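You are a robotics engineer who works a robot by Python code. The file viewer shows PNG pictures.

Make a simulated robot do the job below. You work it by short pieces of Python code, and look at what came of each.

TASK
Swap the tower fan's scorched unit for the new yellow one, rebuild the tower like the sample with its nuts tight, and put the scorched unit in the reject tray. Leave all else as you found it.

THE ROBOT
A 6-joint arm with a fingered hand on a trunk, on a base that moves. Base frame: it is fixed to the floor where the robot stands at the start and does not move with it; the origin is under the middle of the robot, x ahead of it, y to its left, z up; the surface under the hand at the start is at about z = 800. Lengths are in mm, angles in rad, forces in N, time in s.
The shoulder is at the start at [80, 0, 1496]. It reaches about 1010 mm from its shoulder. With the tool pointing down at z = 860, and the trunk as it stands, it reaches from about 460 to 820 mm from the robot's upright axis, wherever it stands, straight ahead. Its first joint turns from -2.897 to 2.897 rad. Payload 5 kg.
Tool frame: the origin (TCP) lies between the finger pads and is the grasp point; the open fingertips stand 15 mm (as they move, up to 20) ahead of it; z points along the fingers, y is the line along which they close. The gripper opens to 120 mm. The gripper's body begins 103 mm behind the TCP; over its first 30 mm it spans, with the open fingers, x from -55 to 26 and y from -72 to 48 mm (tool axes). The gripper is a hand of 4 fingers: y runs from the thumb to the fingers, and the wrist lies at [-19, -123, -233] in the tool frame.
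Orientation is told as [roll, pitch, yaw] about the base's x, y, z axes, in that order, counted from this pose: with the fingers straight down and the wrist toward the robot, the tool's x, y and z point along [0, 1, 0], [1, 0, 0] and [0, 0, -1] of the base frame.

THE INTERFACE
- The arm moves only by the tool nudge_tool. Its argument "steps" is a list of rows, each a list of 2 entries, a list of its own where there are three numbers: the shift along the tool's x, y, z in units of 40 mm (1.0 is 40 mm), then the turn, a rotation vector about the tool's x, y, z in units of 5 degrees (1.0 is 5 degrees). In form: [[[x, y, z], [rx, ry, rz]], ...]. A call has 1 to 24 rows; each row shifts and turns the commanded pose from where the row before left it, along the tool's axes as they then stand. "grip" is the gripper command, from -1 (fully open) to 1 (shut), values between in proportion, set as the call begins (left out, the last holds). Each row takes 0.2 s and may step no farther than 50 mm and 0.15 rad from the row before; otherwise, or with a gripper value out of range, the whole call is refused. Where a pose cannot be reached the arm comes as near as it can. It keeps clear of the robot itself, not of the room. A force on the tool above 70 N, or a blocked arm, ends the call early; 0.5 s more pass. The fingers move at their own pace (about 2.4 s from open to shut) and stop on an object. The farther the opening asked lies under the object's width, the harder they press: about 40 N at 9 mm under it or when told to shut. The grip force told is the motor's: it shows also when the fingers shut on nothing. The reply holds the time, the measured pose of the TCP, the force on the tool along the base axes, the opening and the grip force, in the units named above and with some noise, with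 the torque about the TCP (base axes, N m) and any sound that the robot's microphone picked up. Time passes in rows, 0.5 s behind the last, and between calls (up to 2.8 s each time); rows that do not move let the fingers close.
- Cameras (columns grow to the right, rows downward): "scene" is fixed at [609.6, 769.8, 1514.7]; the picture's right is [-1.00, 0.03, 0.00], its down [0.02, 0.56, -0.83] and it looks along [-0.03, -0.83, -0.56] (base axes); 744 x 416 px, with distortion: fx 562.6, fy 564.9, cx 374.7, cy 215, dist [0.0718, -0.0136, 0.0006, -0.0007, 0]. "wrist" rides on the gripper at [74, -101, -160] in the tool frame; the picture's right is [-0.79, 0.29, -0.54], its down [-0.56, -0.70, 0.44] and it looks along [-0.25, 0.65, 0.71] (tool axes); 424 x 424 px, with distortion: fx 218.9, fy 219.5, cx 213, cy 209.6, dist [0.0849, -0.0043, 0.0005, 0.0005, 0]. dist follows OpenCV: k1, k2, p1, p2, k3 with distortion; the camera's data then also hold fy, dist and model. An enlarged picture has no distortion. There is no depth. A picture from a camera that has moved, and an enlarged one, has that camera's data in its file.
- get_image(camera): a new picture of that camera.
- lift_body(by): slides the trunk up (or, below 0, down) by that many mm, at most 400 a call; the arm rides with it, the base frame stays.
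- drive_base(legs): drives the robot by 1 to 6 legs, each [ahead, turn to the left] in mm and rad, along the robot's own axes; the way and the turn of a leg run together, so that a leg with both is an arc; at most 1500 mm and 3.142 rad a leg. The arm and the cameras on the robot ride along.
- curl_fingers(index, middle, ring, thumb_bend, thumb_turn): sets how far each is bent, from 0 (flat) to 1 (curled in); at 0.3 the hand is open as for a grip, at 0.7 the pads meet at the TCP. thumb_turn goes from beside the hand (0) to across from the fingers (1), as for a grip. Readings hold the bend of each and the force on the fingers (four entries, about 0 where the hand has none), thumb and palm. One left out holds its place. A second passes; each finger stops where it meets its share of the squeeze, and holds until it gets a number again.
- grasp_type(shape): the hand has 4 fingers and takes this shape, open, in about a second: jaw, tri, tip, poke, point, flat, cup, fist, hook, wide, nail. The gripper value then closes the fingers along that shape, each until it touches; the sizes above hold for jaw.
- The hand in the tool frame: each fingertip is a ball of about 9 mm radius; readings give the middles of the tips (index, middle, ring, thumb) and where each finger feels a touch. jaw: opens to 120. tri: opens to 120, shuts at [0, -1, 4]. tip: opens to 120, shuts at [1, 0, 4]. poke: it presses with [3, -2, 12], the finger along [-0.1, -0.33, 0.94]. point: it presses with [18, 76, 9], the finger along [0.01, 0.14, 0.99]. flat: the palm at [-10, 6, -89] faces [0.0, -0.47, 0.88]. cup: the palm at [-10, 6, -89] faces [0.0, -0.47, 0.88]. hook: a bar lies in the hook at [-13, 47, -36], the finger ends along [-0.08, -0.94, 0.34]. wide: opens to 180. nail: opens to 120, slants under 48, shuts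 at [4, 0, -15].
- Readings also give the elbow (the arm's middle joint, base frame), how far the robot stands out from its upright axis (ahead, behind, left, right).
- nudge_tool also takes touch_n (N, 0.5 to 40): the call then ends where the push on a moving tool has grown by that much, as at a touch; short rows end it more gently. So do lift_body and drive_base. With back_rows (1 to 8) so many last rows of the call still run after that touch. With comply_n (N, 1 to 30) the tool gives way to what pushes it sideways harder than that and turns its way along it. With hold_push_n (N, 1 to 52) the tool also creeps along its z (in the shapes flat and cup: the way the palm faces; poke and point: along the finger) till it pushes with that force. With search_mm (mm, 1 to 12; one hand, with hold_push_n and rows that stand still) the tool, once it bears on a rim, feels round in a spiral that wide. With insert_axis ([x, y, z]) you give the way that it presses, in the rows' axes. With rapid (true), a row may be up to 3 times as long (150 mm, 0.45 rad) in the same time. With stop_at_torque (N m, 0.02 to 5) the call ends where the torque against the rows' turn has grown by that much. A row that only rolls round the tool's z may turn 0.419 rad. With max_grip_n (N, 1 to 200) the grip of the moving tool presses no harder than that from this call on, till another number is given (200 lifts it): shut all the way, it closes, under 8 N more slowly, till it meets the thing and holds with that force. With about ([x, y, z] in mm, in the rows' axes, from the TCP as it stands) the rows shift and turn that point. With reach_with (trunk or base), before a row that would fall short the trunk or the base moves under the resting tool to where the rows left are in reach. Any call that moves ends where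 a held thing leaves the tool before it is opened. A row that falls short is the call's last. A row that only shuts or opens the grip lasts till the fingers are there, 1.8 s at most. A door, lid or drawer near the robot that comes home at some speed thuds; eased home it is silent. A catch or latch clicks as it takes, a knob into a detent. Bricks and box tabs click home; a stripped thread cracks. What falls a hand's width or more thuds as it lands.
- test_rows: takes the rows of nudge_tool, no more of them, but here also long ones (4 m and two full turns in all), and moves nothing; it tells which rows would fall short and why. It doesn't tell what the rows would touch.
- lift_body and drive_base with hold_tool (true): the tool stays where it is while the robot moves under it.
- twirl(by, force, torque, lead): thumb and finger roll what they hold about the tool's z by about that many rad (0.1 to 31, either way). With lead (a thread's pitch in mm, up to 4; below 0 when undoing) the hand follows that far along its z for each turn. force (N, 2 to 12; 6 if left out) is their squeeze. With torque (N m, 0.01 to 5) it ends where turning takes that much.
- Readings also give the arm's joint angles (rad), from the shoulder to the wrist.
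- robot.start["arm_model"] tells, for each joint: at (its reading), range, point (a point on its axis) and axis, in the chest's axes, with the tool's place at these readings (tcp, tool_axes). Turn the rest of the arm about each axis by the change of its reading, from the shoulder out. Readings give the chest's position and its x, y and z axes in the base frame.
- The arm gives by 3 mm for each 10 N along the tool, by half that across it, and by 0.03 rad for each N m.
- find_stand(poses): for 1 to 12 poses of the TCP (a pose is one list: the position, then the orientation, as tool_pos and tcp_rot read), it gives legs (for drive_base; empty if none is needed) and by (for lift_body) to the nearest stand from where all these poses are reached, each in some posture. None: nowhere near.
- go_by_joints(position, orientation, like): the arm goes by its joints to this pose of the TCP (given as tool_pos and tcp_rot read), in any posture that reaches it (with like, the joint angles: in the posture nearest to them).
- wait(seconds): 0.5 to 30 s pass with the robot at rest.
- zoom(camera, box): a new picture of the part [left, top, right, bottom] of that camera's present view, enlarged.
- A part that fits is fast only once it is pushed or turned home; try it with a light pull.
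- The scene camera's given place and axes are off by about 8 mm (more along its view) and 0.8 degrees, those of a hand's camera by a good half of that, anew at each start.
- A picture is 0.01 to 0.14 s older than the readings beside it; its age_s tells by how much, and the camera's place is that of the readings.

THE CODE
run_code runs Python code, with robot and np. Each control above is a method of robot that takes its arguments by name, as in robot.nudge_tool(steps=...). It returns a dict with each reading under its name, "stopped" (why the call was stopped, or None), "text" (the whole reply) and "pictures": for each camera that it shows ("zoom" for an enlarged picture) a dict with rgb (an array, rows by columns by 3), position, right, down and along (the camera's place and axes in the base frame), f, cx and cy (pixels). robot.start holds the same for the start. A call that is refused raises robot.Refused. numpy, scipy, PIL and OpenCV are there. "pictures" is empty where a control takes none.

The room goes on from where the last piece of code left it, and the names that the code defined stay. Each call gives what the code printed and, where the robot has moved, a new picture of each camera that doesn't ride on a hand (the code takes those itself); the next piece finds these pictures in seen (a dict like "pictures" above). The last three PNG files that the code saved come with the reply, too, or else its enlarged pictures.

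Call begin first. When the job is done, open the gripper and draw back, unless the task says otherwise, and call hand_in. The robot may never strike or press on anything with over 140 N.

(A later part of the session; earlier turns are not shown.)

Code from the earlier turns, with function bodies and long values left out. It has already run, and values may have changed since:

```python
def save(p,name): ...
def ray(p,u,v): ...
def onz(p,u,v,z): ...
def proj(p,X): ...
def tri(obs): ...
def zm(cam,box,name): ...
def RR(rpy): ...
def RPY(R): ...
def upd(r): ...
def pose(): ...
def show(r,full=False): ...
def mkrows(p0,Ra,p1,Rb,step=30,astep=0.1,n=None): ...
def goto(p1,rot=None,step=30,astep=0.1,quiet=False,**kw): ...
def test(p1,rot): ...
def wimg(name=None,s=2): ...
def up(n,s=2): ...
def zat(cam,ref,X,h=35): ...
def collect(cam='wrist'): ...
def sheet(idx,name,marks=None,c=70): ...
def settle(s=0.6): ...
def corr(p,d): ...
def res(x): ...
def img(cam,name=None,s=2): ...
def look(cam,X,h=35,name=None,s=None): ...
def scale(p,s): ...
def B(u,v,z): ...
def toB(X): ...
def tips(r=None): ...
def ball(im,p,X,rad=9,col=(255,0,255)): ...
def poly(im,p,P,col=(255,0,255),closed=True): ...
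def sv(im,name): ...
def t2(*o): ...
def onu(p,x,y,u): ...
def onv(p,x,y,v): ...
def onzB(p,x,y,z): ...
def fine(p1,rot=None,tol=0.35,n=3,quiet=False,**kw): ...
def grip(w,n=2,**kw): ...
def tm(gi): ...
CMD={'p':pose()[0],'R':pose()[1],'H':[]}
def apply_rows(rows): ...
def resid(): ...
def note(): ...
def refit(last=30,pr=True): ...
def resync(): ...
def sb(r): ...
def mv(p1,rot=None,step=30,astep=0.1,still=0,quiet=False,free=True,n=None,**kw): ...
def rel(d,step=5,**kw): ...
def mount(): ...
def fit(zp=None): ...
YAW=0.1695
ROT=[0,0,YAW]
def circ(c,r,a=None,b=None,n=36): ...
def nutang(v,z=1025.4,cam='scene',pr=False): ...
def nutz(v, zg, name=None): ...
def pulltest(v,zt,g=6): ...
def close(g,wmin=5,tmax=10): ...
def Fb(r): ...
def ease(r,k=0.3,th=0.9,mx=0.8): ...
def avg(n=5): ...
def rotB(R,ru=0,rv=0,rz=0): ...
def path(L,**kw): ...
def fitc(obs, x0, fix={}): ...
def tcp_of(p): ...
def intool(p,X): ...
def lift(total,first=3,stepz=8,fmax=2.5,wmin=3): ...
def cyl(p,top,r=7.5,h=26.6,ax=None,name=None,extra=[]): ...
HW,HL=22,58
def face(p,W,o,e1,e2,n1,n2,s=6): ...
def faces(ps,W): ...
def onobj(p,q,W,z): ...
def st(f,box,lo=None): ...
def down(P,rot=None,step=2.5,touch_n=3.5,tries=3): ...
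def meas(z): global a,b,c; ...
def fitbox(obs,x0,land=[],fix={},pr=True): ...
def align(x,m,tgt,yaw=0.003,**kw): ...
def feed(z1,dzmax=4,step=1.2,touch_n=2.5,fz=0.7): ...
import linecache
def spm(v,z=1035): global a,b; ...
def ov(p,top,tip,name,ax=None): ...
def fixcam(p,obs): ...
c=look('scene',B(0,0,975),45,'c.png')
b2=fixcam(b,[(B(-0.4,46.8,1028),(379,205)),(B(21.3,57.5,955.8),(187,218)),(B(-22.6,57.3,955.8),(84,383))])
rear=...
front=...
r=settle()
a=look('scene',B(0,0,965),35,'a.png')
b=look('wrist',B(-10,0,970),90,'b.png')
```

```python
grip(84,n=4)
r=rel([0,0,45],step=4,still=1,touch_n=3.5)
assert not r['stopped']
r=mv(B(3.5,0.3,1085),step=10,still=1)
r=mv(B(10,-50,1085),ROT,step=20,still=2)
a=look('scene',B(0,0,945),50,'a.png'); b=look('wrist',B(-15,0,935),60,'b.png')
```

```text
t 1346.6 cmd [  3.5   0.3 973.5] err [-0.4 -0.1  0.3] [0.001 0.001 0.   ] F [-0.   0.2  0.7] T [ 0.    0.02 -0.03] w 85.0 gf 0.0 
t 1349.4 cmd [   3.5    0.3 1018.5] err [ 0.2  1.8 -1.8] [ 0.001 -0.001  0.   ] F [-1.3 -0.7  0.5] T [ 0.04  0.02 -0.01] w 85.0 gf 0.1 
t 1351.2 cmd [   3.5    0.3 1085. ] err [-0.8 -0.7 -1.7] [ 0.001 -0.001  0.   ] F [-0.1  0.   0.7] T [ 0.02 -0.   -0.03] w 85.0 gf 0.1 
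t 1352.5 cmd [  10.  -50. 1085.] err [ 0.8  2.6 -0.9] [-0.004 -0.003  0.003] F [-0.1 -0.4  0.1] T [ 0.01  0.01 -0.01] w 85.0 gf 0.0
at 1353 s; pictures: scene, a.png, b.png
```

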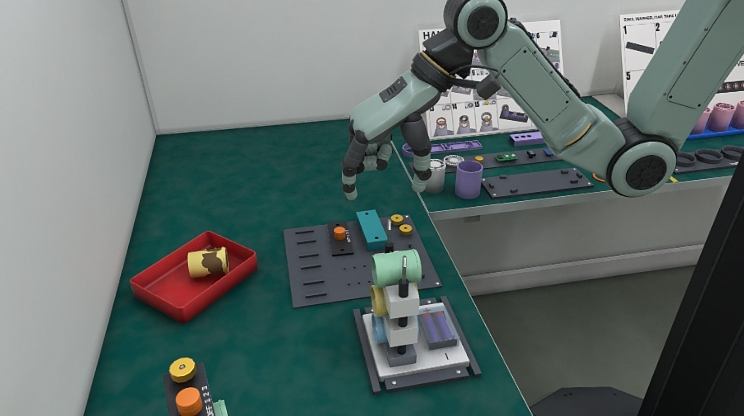

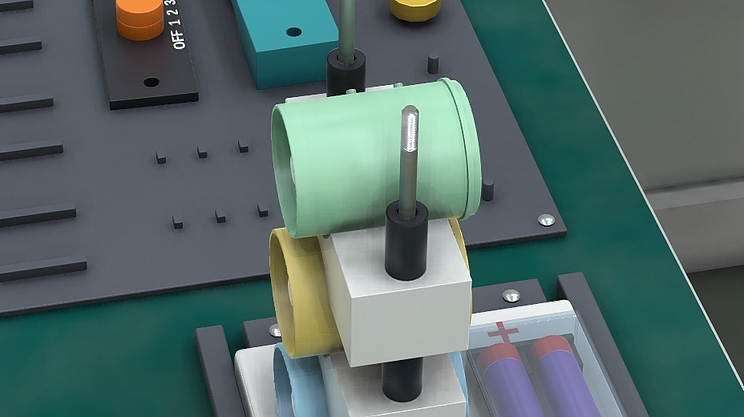

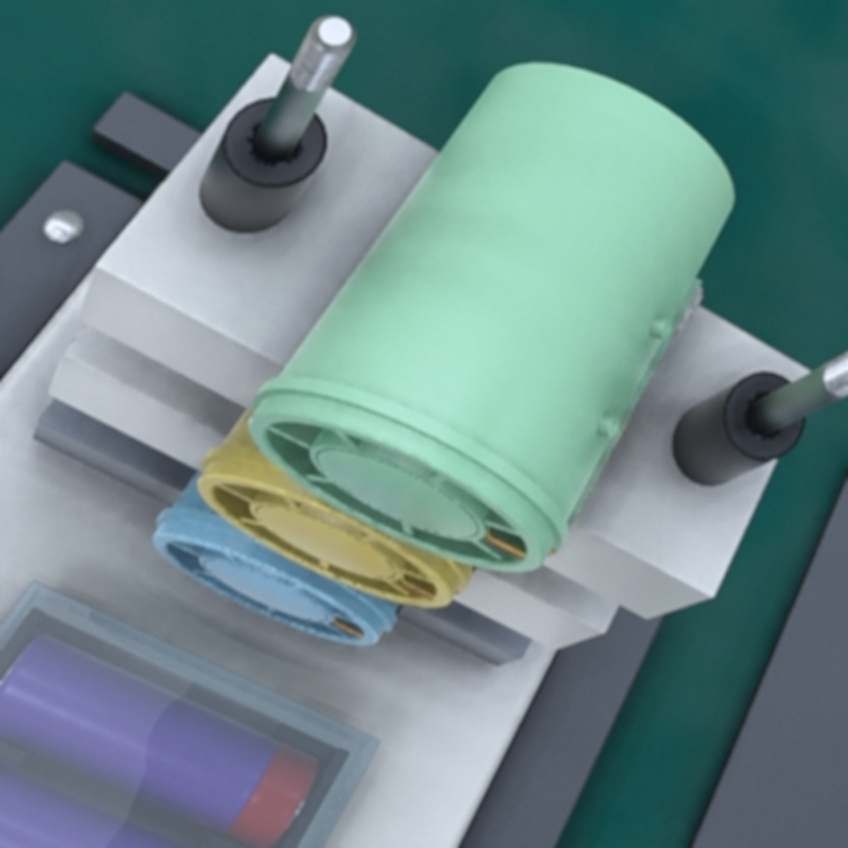

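```python
print('green rear',fitc([(a,[(274,108),(273,160),(290,236),(297,190),(288,130)]),(b,[(500,73),(545,63),(620,85),(700,140),(734,195)])],(33,0,968,24.3),{3:24.3}))
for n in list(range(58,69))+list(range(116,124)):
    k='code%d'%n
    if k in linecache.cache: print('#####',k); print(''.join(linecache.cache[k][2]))
```

```text
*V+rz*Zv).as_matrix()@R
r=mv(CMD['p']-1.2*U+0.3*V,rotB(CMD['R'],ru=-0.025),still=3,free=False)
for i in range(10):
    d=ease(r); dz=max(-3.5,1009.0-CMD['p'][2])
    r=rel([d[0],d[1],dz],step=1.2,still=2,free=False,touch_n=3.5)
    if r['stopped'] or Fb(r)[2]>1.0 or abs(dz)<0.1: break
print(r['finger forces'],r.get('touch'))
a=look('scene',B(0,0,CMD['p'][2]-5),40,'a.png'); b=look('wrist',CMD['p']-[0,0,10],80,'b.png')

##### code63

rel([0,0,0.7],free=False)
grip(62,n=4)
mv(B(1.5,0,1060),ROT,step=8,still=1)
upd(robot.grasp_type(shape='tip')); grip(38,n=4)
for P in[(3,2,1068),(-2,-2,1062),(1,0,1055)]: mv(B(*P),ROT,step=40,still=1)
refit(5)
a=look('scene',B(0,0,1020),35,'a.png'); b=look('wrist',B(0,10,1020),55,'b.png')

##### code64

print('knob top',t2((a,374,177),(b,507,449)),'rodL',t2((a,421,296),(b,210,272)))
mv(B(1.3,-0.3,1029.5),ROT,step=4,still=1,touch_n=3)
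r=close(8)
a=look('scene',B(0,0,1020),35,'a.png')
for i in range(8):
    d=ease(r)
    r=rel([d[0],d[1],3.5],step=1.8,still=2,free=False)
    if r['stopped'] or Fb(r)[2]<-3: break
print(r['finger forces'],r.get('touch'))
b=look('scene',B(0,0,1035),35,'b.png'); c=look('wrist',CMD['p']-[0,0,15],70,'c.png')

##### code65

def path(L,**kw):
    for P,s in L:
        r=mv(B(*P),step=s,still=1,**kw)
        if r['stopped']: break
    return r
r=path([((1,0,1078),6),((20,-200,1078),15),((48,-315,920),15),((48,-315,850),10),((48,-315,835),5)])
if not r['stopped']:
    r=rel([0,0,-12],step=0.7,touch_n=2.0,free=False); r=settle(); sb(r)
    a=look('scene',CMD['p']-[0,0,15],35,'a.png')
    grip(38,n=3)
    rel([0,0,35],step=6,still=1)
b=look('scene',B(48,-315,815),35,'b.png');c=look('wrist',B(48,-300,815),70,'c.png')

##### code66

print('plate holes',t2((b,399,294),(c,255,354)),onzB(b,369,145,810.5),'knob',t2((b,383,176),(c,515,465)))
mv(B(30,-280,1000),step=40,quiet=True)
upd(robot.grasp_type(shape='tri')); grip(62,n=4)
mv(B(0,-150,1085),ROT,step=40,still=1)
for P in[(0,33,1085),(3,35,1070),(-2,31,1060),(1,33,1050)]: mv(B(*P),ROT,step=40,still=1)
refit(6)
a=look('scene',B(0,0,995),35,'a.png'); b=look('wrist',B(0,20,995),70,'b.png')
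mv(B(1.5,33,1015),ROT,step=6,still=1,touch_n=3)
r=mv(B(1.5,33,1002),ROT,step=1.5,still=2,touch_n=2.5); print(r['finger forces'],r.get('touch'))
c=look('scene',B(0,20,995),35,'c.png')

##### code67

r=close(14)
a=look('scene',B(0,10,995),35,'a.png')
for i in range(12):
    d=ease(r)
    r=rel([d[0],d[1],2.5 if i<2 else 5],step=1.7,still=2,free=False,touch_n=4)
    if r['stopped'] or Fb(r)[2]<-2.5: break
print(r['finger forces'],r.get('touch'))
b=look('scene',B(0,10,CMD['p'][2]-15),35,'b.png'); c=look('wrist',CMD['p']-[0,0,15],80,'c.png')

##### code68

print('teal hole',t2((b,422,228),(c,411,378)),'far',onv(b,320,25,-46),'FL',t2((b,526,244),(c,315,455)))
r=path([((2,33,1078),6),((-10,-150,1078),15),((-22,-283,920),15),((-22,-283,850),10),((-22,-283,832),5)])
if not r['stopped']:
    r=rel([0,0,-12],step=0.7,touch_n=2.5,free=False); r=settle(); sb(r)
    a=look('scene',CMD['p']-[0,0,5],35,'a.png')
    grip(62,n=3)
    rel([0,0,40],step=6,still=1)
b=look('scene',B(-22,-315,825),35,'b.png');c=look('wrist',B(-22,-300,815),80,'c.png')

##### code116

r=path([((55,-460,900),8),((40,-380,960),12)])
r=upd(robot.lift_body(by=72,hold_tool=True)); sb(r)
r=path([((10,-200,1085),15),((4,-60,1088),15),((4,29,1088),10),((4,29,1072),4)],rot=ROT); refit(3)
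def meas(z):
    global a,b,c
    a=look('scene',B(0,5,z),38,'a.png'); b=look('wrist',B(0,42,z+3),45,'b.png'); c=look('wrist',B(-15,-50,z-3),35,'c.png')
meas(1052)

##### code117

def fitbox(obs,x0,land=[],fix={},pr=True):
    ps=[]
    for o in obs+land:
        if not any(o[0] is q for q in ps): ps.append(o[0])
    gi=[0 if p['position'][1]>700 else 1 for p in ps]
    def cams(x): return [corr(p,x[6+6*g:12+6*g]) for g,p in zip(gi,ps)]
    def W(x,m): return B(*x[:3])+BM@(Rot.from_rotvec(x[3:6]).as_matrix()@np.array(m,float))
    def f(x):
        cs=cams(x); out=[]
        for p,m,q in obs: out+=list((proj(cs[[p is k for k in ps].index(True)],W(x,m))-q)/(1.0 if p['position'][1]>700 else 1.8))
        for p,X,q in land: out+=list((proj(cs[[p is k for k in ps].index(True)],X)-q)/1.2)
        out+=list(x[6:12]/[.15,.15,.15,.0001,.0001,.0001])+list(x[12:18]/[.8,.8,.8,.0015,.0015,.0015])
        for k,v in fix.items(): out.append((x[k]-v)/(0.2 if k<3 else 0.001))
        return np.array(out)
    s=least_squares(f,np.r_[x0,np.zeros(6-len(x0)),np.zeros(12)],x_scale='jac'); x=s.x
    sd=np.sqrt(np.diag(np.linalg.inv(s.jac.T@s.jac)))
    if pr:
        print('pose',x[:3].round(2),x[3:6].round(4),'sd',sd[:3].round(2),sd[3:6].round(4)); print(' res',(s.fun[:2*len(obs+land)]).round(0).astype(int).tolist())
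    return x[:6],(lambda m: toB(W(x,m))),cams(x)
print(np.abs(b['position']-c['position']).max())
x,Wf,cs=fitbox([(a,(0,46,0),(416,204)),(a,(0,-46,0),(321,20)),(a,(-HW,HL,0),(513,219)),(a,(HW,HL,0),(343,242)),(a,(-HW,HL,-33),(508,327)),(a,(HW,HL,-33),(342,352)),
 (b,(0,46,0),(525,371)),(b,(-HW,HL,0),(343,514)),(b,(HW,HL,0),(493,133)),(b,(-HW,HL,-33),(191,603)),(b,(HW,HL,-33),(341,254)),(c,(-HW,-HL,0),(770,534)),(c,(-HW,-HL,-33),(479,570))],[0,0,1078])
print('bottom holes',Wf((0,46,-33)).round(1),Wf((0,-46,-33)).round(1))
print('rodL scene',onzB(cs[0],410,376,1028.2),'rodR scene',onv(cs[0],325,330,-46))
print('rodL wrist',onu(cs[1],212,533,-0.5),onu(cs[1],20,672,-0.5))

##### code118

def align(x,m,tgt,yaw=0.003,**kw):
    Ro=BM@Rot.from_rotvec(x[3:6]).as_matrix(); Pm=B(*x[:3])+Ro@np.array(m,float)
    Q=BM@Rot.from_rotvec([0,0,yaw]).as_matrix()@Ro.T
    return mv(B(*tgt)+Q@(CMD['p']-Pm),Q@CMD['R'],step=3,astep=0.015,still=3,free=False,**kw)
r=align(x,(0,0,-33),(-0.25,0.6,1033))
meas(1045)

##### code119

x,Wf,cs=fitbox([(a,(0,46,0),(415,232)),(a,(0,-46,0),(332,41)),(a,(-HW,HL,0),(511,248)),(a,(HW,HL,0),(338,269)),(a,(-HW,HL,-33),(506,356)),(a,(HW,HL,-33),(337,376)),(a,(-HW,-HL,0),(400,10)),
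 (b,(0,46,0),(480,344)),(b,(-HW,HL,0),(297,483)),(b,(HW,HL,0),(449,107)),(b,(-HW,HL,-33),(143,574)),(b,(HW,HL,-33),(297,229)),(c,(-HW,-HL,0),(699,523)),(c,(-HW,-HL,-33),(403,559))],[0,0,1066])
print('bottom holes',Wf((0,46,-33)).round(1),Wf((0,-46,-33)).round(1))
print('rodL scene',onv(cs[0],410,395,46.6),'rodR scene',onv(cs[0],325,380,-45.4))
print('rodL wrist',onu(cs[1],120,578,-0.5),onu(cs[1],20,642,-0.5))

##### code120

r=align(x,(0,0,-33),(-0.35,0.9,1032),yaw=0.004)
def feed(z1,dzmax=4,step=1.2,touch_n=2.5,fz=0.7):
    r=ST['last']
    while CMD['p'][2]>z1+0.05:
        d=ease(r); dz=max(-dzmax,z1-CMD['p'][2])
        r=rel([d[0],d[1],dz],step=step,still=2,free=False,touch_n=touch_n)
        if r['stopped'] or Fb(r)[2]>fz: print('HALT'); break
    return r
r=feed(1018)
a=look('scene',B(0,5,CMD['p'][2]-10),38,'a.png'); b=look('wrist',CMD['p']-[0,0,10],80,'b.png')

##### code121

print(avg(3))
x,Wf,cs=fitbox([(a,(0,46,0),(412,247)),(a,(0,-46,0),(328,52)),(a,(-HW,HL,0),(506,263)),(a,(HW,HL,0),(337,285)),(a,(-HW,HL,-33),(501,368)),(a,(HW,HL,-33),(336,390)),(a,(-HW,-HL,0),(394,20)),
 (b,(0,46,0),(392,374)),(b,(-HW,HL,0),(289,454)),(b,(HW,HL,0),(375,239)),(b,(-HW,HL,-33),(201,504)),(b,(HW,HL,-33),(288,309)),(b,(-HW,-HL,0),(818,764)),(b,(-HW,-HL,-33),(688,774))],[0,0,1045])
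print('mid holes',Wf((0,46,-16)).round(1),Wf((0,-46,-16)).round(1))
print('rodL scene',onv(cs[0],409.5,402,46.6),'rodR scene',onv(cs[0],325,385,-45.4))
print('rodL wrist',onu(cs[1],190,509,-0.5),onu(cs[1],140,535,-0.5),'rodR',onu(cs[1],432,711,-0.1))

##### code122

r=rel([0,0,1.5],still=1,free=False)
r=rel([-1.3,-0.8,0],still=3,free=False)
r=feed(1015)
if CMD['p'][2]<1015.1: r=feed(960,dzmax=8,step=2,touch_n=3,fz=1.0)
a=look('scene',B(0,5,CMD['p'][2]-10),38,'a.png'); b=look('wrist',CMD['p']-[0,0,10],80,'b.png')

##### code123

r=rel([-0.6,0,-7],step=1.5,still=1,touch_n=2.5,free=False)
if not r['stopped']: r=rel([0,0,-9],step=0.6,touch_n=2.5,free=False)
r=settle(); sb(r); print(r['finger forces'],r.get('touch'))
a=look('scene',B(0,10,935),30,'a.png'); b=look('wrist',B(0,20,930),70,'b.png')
at 1353 s; pictures: none, as the robot has not moved
```

```python
upd(robot.grasp_type(shape='tri')); grip(60,n=4,max_grip_n=14)
r=path([((-10,-200,1080),35),((-22,-275,950),35),((-20,-280,920),20),((-25,-276,900),20),((-22,-278,880),10)],rot=ROT)
refit(4)
a=look('scene',B(-26,-315,822),25,'a.png'); b=look('wrist',B(-26,-300,825),70,'b.png')
```

```text
t 1355.6 cmd [  10.  -50. 1085.] err [ 0.1  2.5 -1. ] [-0.004 -0.003  0.003] F [-0.3 -0.   0. ] T [-0.    0.03 -0.04] w 59.5 gf 0.0 
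t 1357.3 cmd [ -10. -200. 1080.] err [ 0.1  1.3 -0.3] [-0.004 -0.003  0.003] F [-0.8  0.2 -0.5] T [ 0.    0.   -0.02] w 59.5 gf 0.1 
t 1358.8 cmd [ -22. -275.  950.] err [-0.2  1.4  0. ] [-0.002 -0.002  0.003] F [0.  0.6 0.9] T [-0.03 -0.04 -0.01] w 59.5 gf 0.0 
t 1359.6 cmd [ -20. -280.  920.] err [ 0.6  0.  -0.6] [-0.002 -0.     0.003] F [-0.2 -0.8  0.8] T [ 0.02 -0.01 -0.01] w 59.5 gf 0.0 
t 1360.4 cmd [ -25. -276.  900.] err [-0.3 -0.4  0.8] [-0.004 -0.003  0.003] F [-0.5 -0.2  0.4] T [-0.03  0.01  0.03] w 59.5 gf 0.1 
t 1361.4 cmd [ -22. -278.  880.] err [ 1.4  0.1 -0.2] [-0.002 -0.002  0.003] F [-0.5  0.3 -0.3] T [ 0.04  0.01 -0.04] w 59.5 gf 0.1 
refit 4 [ 0.3371  0.3256  0.     -0.0024 -0.0021  0.0035] rms [0.6683 0.6073 0.5166 0.0008 0.0009 0.    ]
at 1361 s; pictures: scene, a.png, b.png
```

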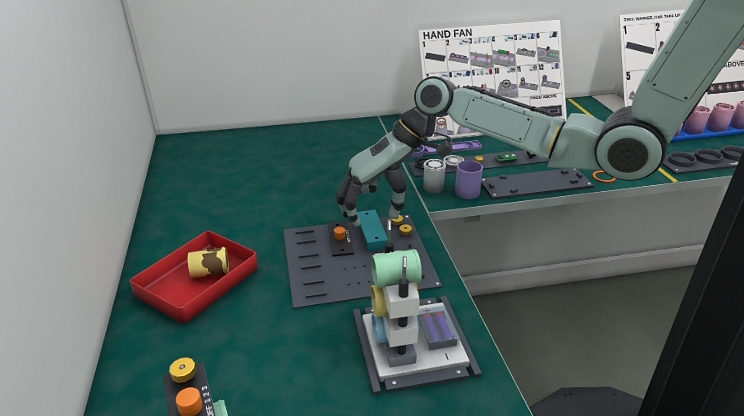

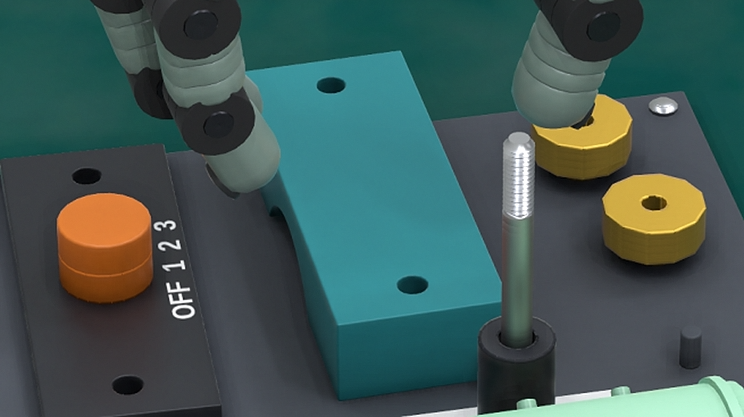

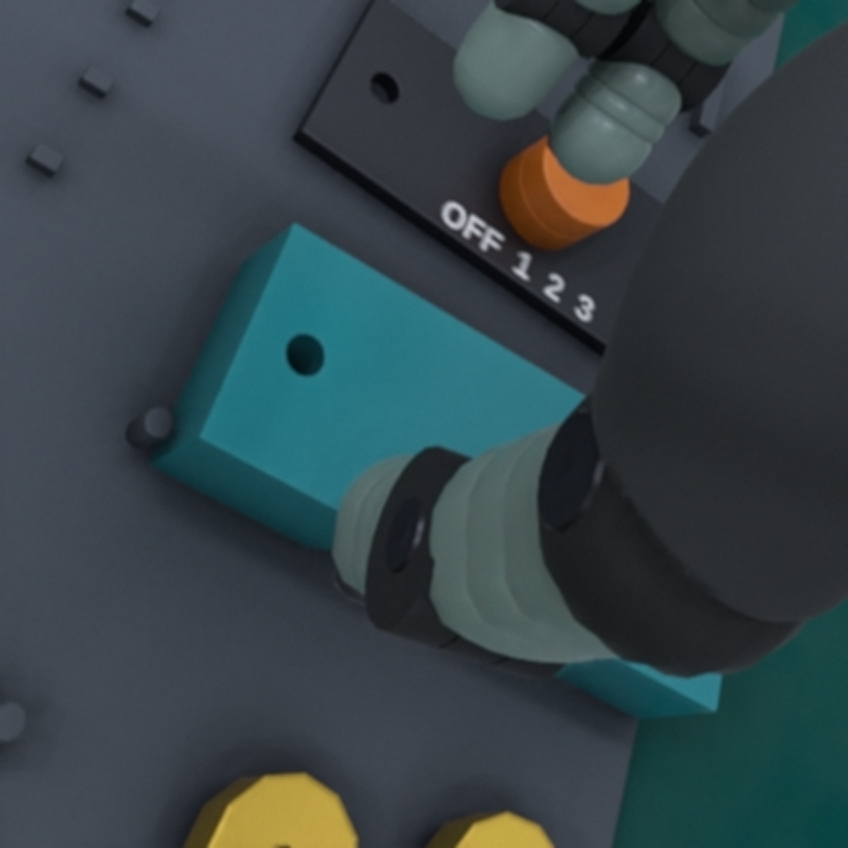

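```python
HT=24.3
x,Wf,cs=fitbox([(a,(0,46,0),(412.5,285)),(a,(0,-46,0),(331,85)),(a,(HW,HL,0),(338,324)),(a,(-HW,-HL,0),(402,51)),(a,(HW,HL,-HT),(339,400)),
 (b,(0,46,0),(305,354)),(b,(-HW,HL,0),(201,436)),(b,(HW,HL,0),(294,223)),(b,(-HW,HL,-HT),(154,461)),(b,(HW,HL,-HT),(246,262)),(b,(-HW,-HL,0),(716,710))],[-26,-315,829])
print(toB(tcp_of(cs[1])[0]).round(1),toB(CMD['p']).round(1))
g=Wf((3.0,37.5,-3.5)); print(g)
```

```text
pose [ -26.35 -317.89  828.6 ] [-0.002  -0.0083  0.0295] sd [0.27 0.8  0.6 ] [0.0031 0.0073 0.002 ]
 res [1, -1, 0, 0, 0, 0, -1, -1, -1, 2, 1, 0, 0, 1, 2, -1, -2, 1, -1, -1, 0, 0]
[ -24.4 -278.8  880.8] [ -21.6 -277.8  880. ]
[ -24.43294172 -280.32057402  825.04888324]
at 1361 s; pictures: none, as the robot has not moved
```

```python
RT=[0,0,YAW+0.0295]
r=mv(B(-23.8,-280.3,850),RT,step=6,still=1)
r=down((-23.8,-280.3,825.5),RT,step=2,touch_n=3)
r=settle(); sb(r); print(r['fingertips'],r.get('touch'))
a=look('scene',B(-26,-290,825),25,'a.png'); b=look('wrist',B(-26,-290,825),70,'b.png')
```

```text
t 1363.0 cmd [ -23.8 -280.3  850. ] err [ 0.8 -0.2 -0.9] [-0.003  0.001  0.   ] F [-0.3 -0.1 -0.4] T [ 0.01  0.04 -0.01] w 59.5 gf 0.1 
t 1366.0 cmd [ -23.8 -280.3  825.5] err [ 0.   0.9 -1.1] [-0.003  0.001  0.   ] F [-0.3 -0.7 -0.3] T [0.02 0.03 0.01] w 59.5 gf 0.2 
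t 1366.6 cmd [ -23.8 -280.3  825.5] err [-0.1  1.  -1.1] [-0.003  0.001  0.   ] F [ 0.2  0.  -0.2] T [ 0.01 -0.03  0.02] w 59.5 gf 0.0 
[[10.7, 39.2, 5.3], [-11.3, 40.4, 5.0], [-32.1, -7.6, -65.2], [0.1, -40.0, 4.3]] None
at 1367 s; pictures: scene, a.png, b.png
```

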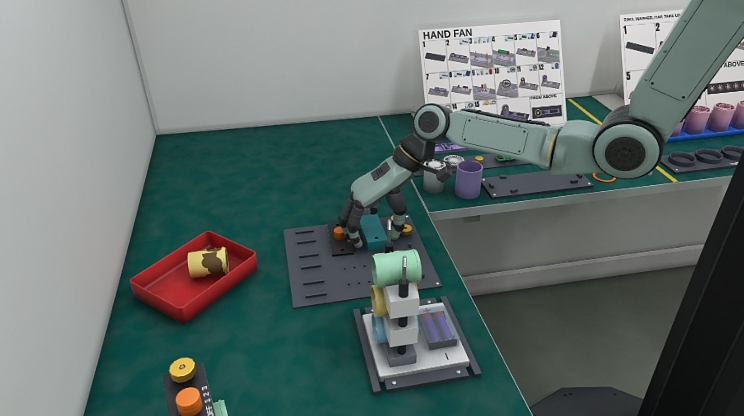

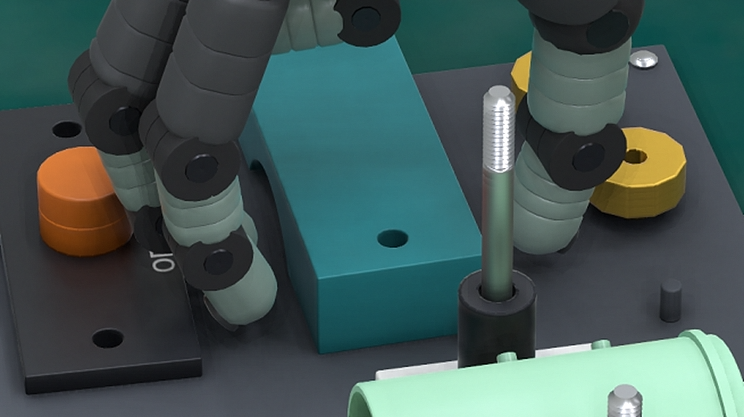

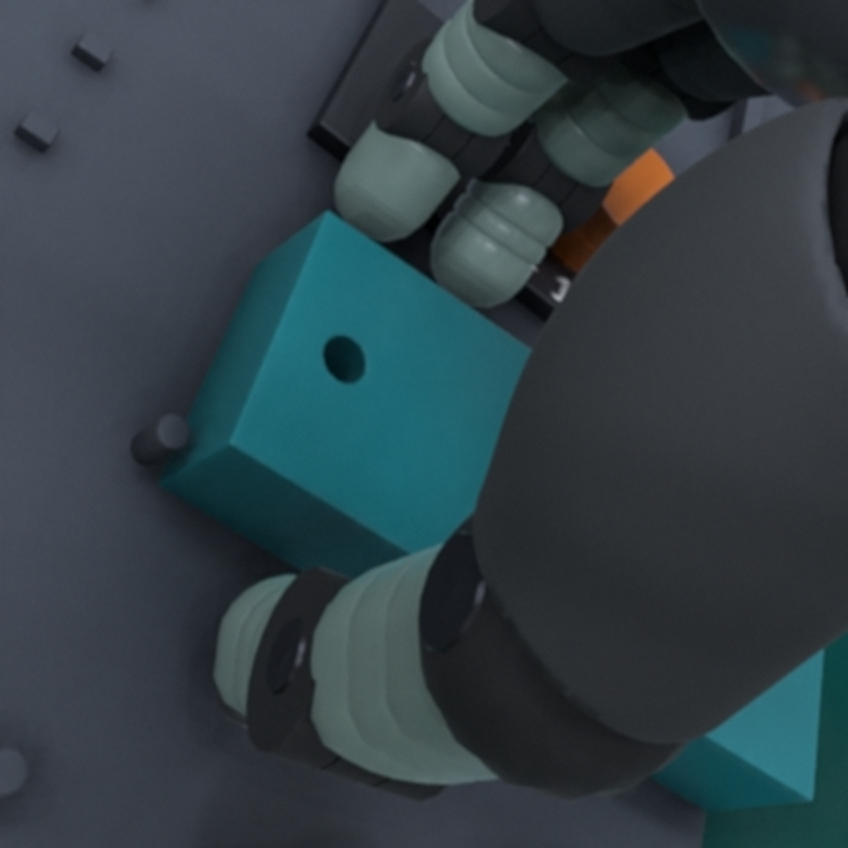

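```python
r=close(18)
assert r['width']>28
r=rel([0,-0.5,4],step=1.4,still=2,free=False)
r=rel([0,0,12],step=2,still=2,free=False)
r=mv(CMD['p']+[0,0,30],step=5,still=2)
print(r['finger forces'],r.get('touch'))
a=look('scene',B(-26,-315,865),28,'a.png'); b=look('wrist',B(-26,-300,865),80,'b.png')
```

```text
t 1368.6 cmd [ -23.8 -280.3  825.5] err [-0.1  1.  -1.1] [-0.003  0.001  0.   ] F [ 0.1  0.1 -0.3] T [-0.01  0.    0.  ] w 36.5 gf 17.8 
 ff [8.5, 9.8, 0.0, 0.0, 18.2, 0.0] tips [[11.7, 27.3, 5.4], [-11.5, 26.6, 4.5], [-33.0, -7.4, -74.5], [-0.2, -30.5, 4.6]] touch [[10.5, 21.9, 4.8], [-11.2, 21.5, 4.8], None, [0.2, -23.7, 4.1]]
t 1369.8 cmd [ -23.8 -280.8  829.5] err [-0.3 -0.4 -1.2] [-0.003  0.001  0.   ] F [ 0.   0.1 -0.5] T [ 0.02 -0.04  0.01] w 36.8 gf 18.0 
t 1371.5 cmd [ -23.8 -280.8  841.5] err [ 0.8  0.  -1. ] [-0.003  0.001  0.   ] F [ 0.1  0.5 -0.8] T [0.04 0.03 0.03] w 36.8 gf 17.9 
t 1373.2 cmd [ -23.8 -280.8  871.5] err [-0.1 -0.5 -1.5] [-0.003  0.001  0.   ] F [-0.4  0.2 -0.4] T [ 0.06 -0.01  0.02] w 37.4 gf 18.2 
[8.4, 9.5, 0.0, 0.1, 17.9, 0.0] [[11.3, 21.3, 4.8], [-10.8, 20.3, 5.1], None, [1.0, -24.1, 3.6]]
at 1373 s; pictures: scene, a.png, b.png
```

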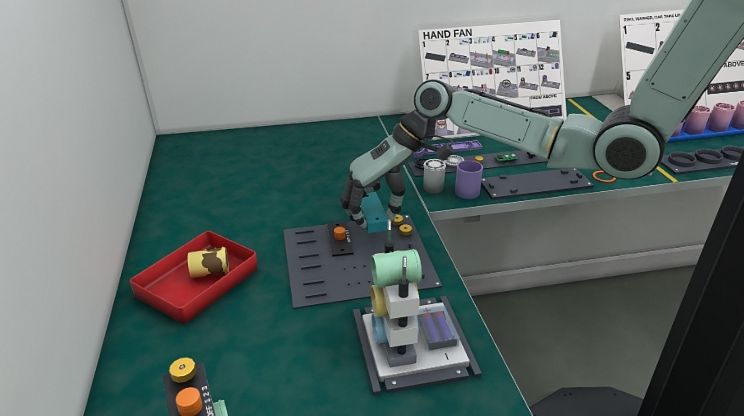

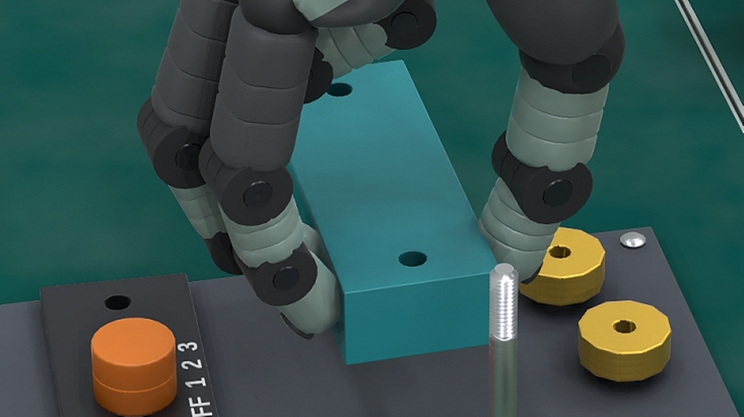

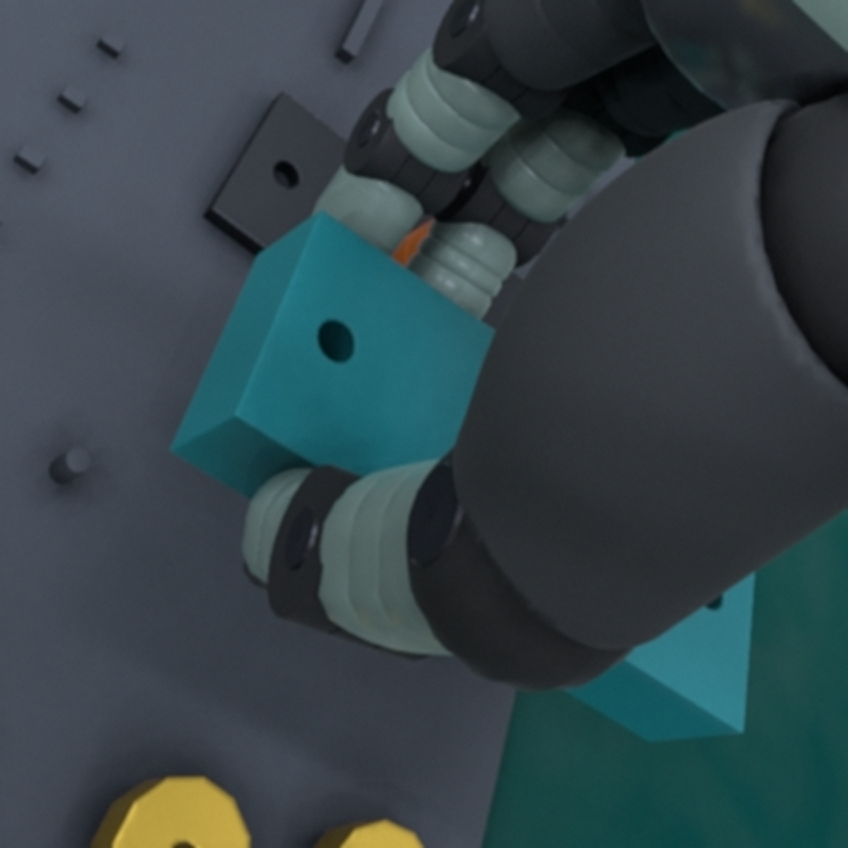

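```python
r=path([((-23.8,-280.8,930),10),((-10,-200,1080),15),((3,-60,1085),15),((3,38,1085),10),((4,39,1075),4),((3,38,1066),4)],rot=ROT); refit(3)
r=mv(B(3,38,1058),ROT,step=3,still=2,touch_n=3)
meas(1045)
```

```text
t 1374.9 cmd [ -23.8 -280.8  930. ] err [ 0.4  0.7 -0.4] [-0.004  0.006  0.002] F [-0.2  0.1 -0.3] T [ 0.01 -0.   -0.01] w 37.4 gf 18.1 
t 1377.8 cmd [ -10. -200. 1080.] err [ 0.2 -0.7  0.3] [-0.004  0.006  0.002] F [-0.7 -0.6  0.5] T [0.01 0.01 0.01] w 36.5 gf 17.9 
t 1380.2 cmd [   3.  -60. 1085.] err [ 1.5 -0.7 -1.2] [-0.006  0.006 -0.   ] F [ 1.6  0.3 -1.4] T [ 0.05  0.01 -0.01] w 36.5 gf 18.0 
t 1382.7 cmd [   3.   38. 1085.] err [ 0.1 -0.2 -1.6] [-0.002  0.006  0.003] F [ 0.2 -0.3 -0.5] T [ 0.07 -0.03 -0.02] w 35.2 gf 18.0 
t 1383.7 cmd [   4.   39. 1075.] err [-0.4  0.3 -0.2] [-0.003  0.008  0.002] F [ 0.7  0.1 -0.5] T [-0.01 -0.02  0.02] w 35.2 gf 17.8 
t 1384.6 cmd [   3.   38. 1066.] err [-0.3  0.5 -2.9] [-0.003  0.006  0.002] F [ 0.3 -0.8  0. ] T [ 0.03 -0.01  0.  ] w 35.4 gf 17.8 
refit 3 [-0.219   0.1575 -1.5667 -0.0027  0.0063  0.0018] rms [0.2306 0.2748 1.106  0.0006 0.0009 0.0005]
t 1386.0 cmd [   3.   38. 1058.] err [-0.9 -0.6  1.4] [-0.001 -0.001  0.002] F [-0.3  0.2 -0.4] T [ 0.03 -0.01 -0.02] w 35.4 gf 17.3
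at 1386 s; pictures: scene, a.png, b.png, c.png
```

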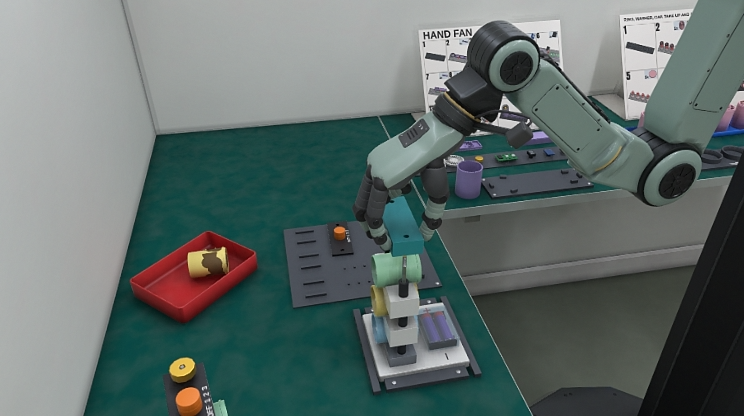

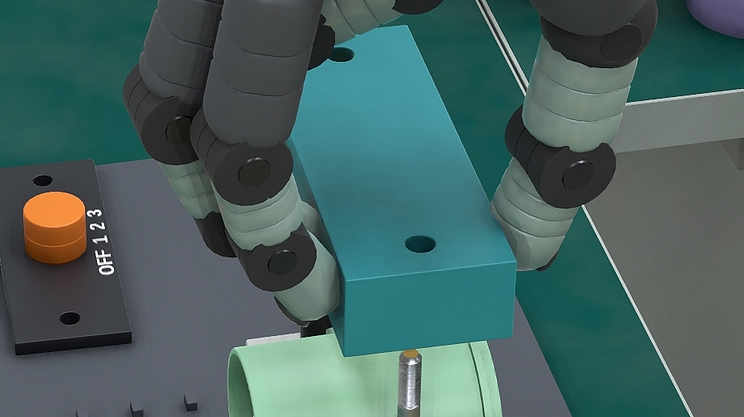

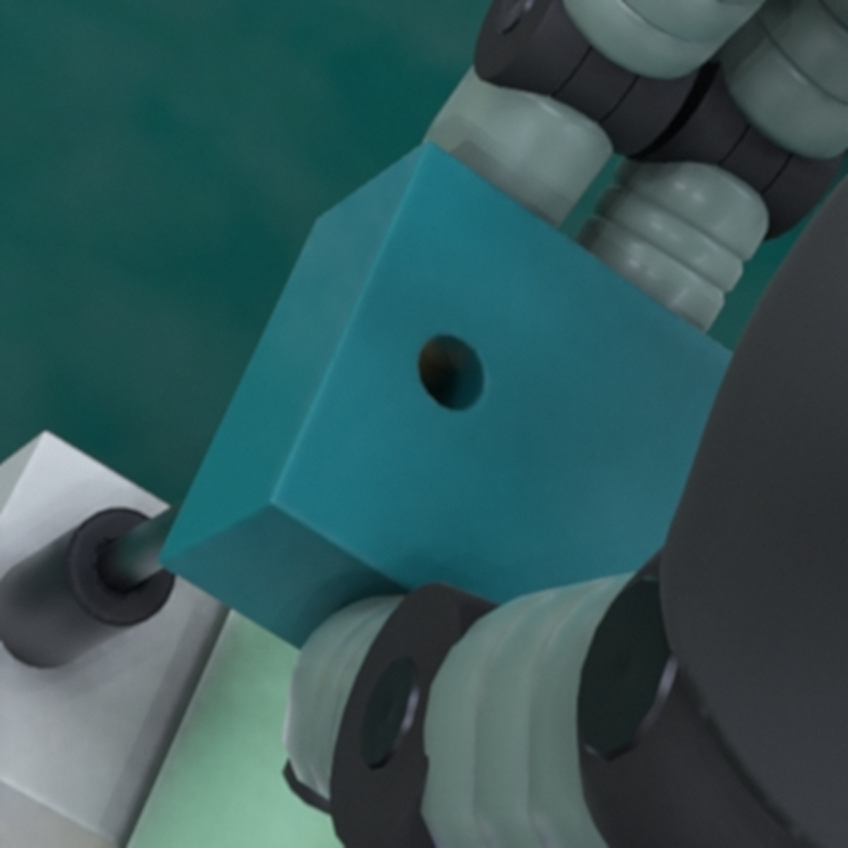

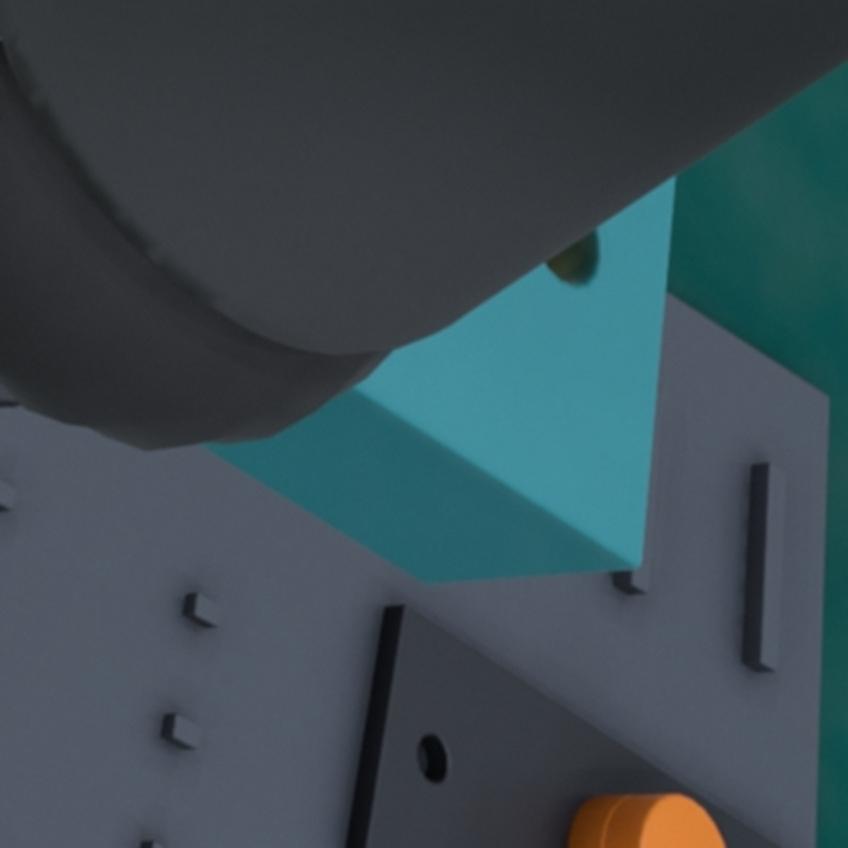

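```python
x,Wf,cs=fitbox([(a,(0,46,0),(420.5,244)),(a,(0,-46,0),(340,54)),(a,(-HW,HL,0),(516,261)),(a,(HW,HL,0),(345,281)),(a,(-HW,HL,-HT),(513,337)),(a,(HW,HL,-HT),(344,357)),(a,(-HW,-HL,0),(409,25)),
 (b,(0,46,0),(451,372)),(b,(-HW,HL,0),(273,501)),(b,(HW,HL,0),(429,141)),(b,(-HW,HL,-HT),(160,560)),(b,(HW,HL,-HT),(319,218)),(c,(-HW,-HL,0),(641,568)),(c,(-HW,-HL,-HT),(424,584))],[0,0,1062],land=[(b,B(21.3,57.3,955.8),(45,431))])
print('bottom holes',Wf((0,46,-HT)).round(1),Wf((0,-46,-HT)).round(1))
print('rodL scene',onv(cs[0],410.5,354,46.7))
print('rodL wrist',onu(cs[1],140,555,-0.5), 'spacer',onzB(cs[1],122,567,981.4))
```

```text
pose [  -2.51    0.27 1062.3 ] [ 0.0115 -0.0055 -0.0134] sd [0.16 0.23 0.26] [0.002  0.0036 0.0015]
 res [-1, -1, 1, 0, 1, 0, 0, -1, -1, 2, -1, 2, -1, -1, 2, 0, 0, 0, 1, -1, -2, 2, 0, 1, 0, -1, -1, 0, 1, 0]
bottom holes [  -1.8   46.5 1038.5] [  -3.   -45.4 1037.5]
rodL scene [  -0.3   46.7 1028.1]
rodL wrist [ -0.5  45.6 985.7] spacer [ -1.2  45.9 981.4]
at 1386 s; pictures: none, as the robot has not moved
```

```python
r=align(x,(0,0,-HT),(-0.4,0.5,1032),yaw=0.004)
meas(1042)
```

```text
t 1387.3 cmd [   4.4   38.3 1051.5] err [0.  0.2 1.2] [ 0.002 -0.004  0.004] F [ 0.3 -0.4 -0.3] T [0.05 0.   0.01] w 35.4 gf 18.0
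at 1387 s; pictures: scene, a.png, b.png, c.png
```

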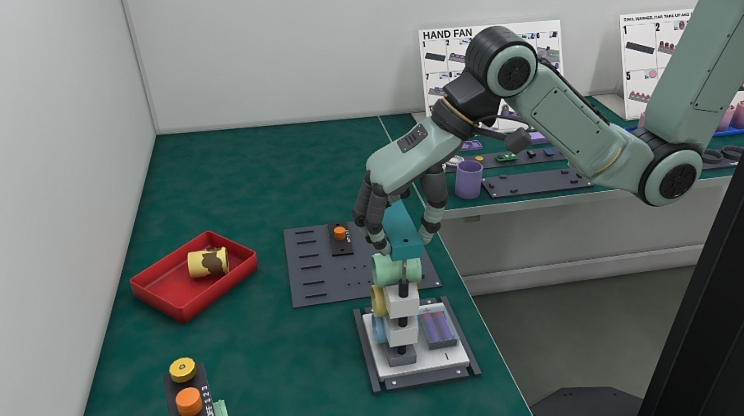

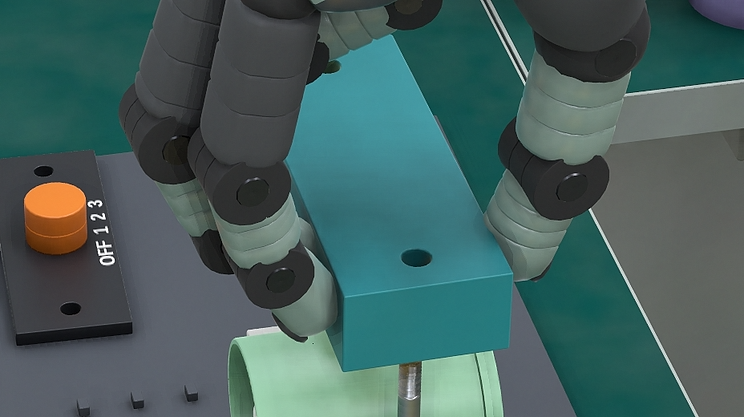

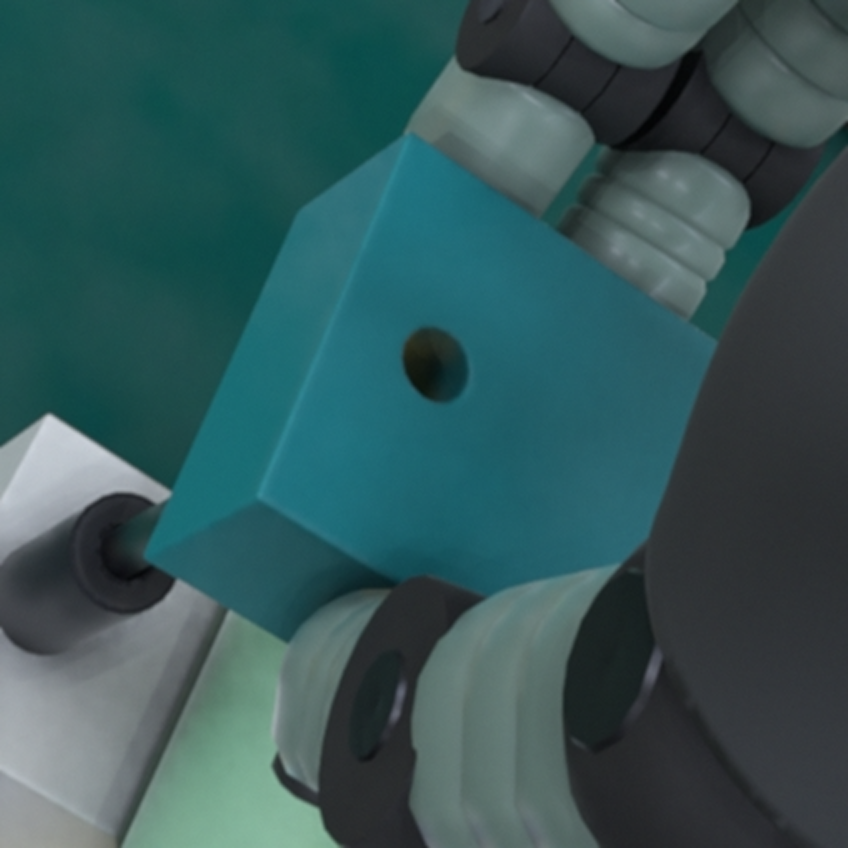

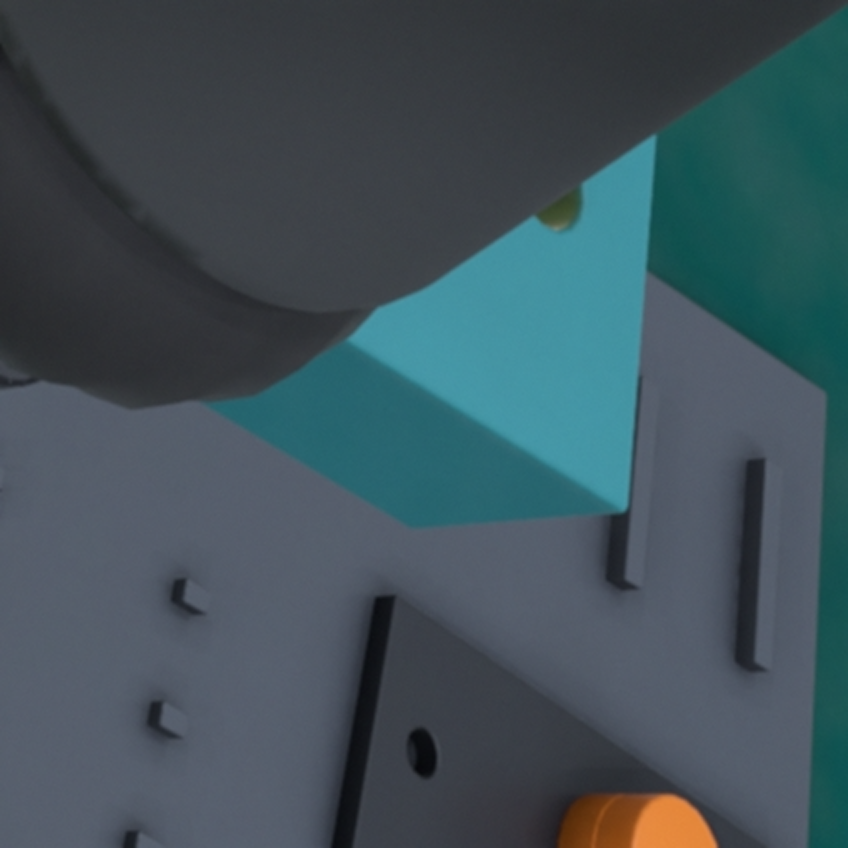

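```python
x,Wf,cs=fitbox([(a,(0,46,0),(416.5,258)),(a,(-HW,HL,0),(512,274)),(a,(HW,HL,0),(343,296)),(a,(-HW,HL,-HT),(509,348)),(a,(HW,HL,-HT),(342,372)),(a,(-HW,-HL,0),(392,34)),
 (b,(0,46,0),(435,364)),(b,(-HW,HL,0),(260,496)),(b,(HW,HL,0),(410,133)),(b,(-HW,HL,-HT),(144,555)),(b,(HW,HL,-HT),(300,211)),(c,(-HW,-HL,0),(627,512)),(c,(-HW,-HL,-HT),(412,528))],[0,0,1056],land=[(b,B(21.3,57.3,955.8),(49,413))])
print('bottom holes',Wf((0,46,-HT)).round(1),Wf((0,-46,-HT)).round(1))
print(proj(cs[0],B(*Wf((0,-46,0)))),proj(cs[0],B(*Wf((-4.15,-46,0)))))
print('rodL scene',onv(cs[0],409.5,390,46.7))
```

```text
pose [   0.1     1.24 1056.18] [ 0.0004 -0.0031  0.0186] sd [0.17 0.22 0.27] [0.0022 0.0037 0.0017]
 res [-1, -1, 1, -1, 0, 1, -1, 2, -1, 1, 1, -1, 2, 0, -1, 0, 2, -2, -1, 2, 0, 0, 0, -1, -1, 0, 0, 0]
bottom holes [  -0.7   47.2 1031.9] [   1.   -44.7 1031.9]
[327.18365798  64.48293129] [341.71629745  62.69641923]
rodL scene [  -0.5   46.7 1012.8]
at 1387 s; pictures: none, as the robot has not moved
```

```python
r=align(x,(0,0,-HT),(-0.3,0.6,1031),yaw=0.006)
settle(0.6)
meas(1042)
```

```text
t 1388.2 cmd [   4.5   37.6 1050.6] err [-0.7 -0.8  0.9] [ 0.003 -0.007 -0.004] F [ 0.2 -0.2 -0.6] T [0.01 0.03 0.02] w 35.4 gf 18.3
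at 1389 s; pictures: scene, a.png, b.png, c.png
```

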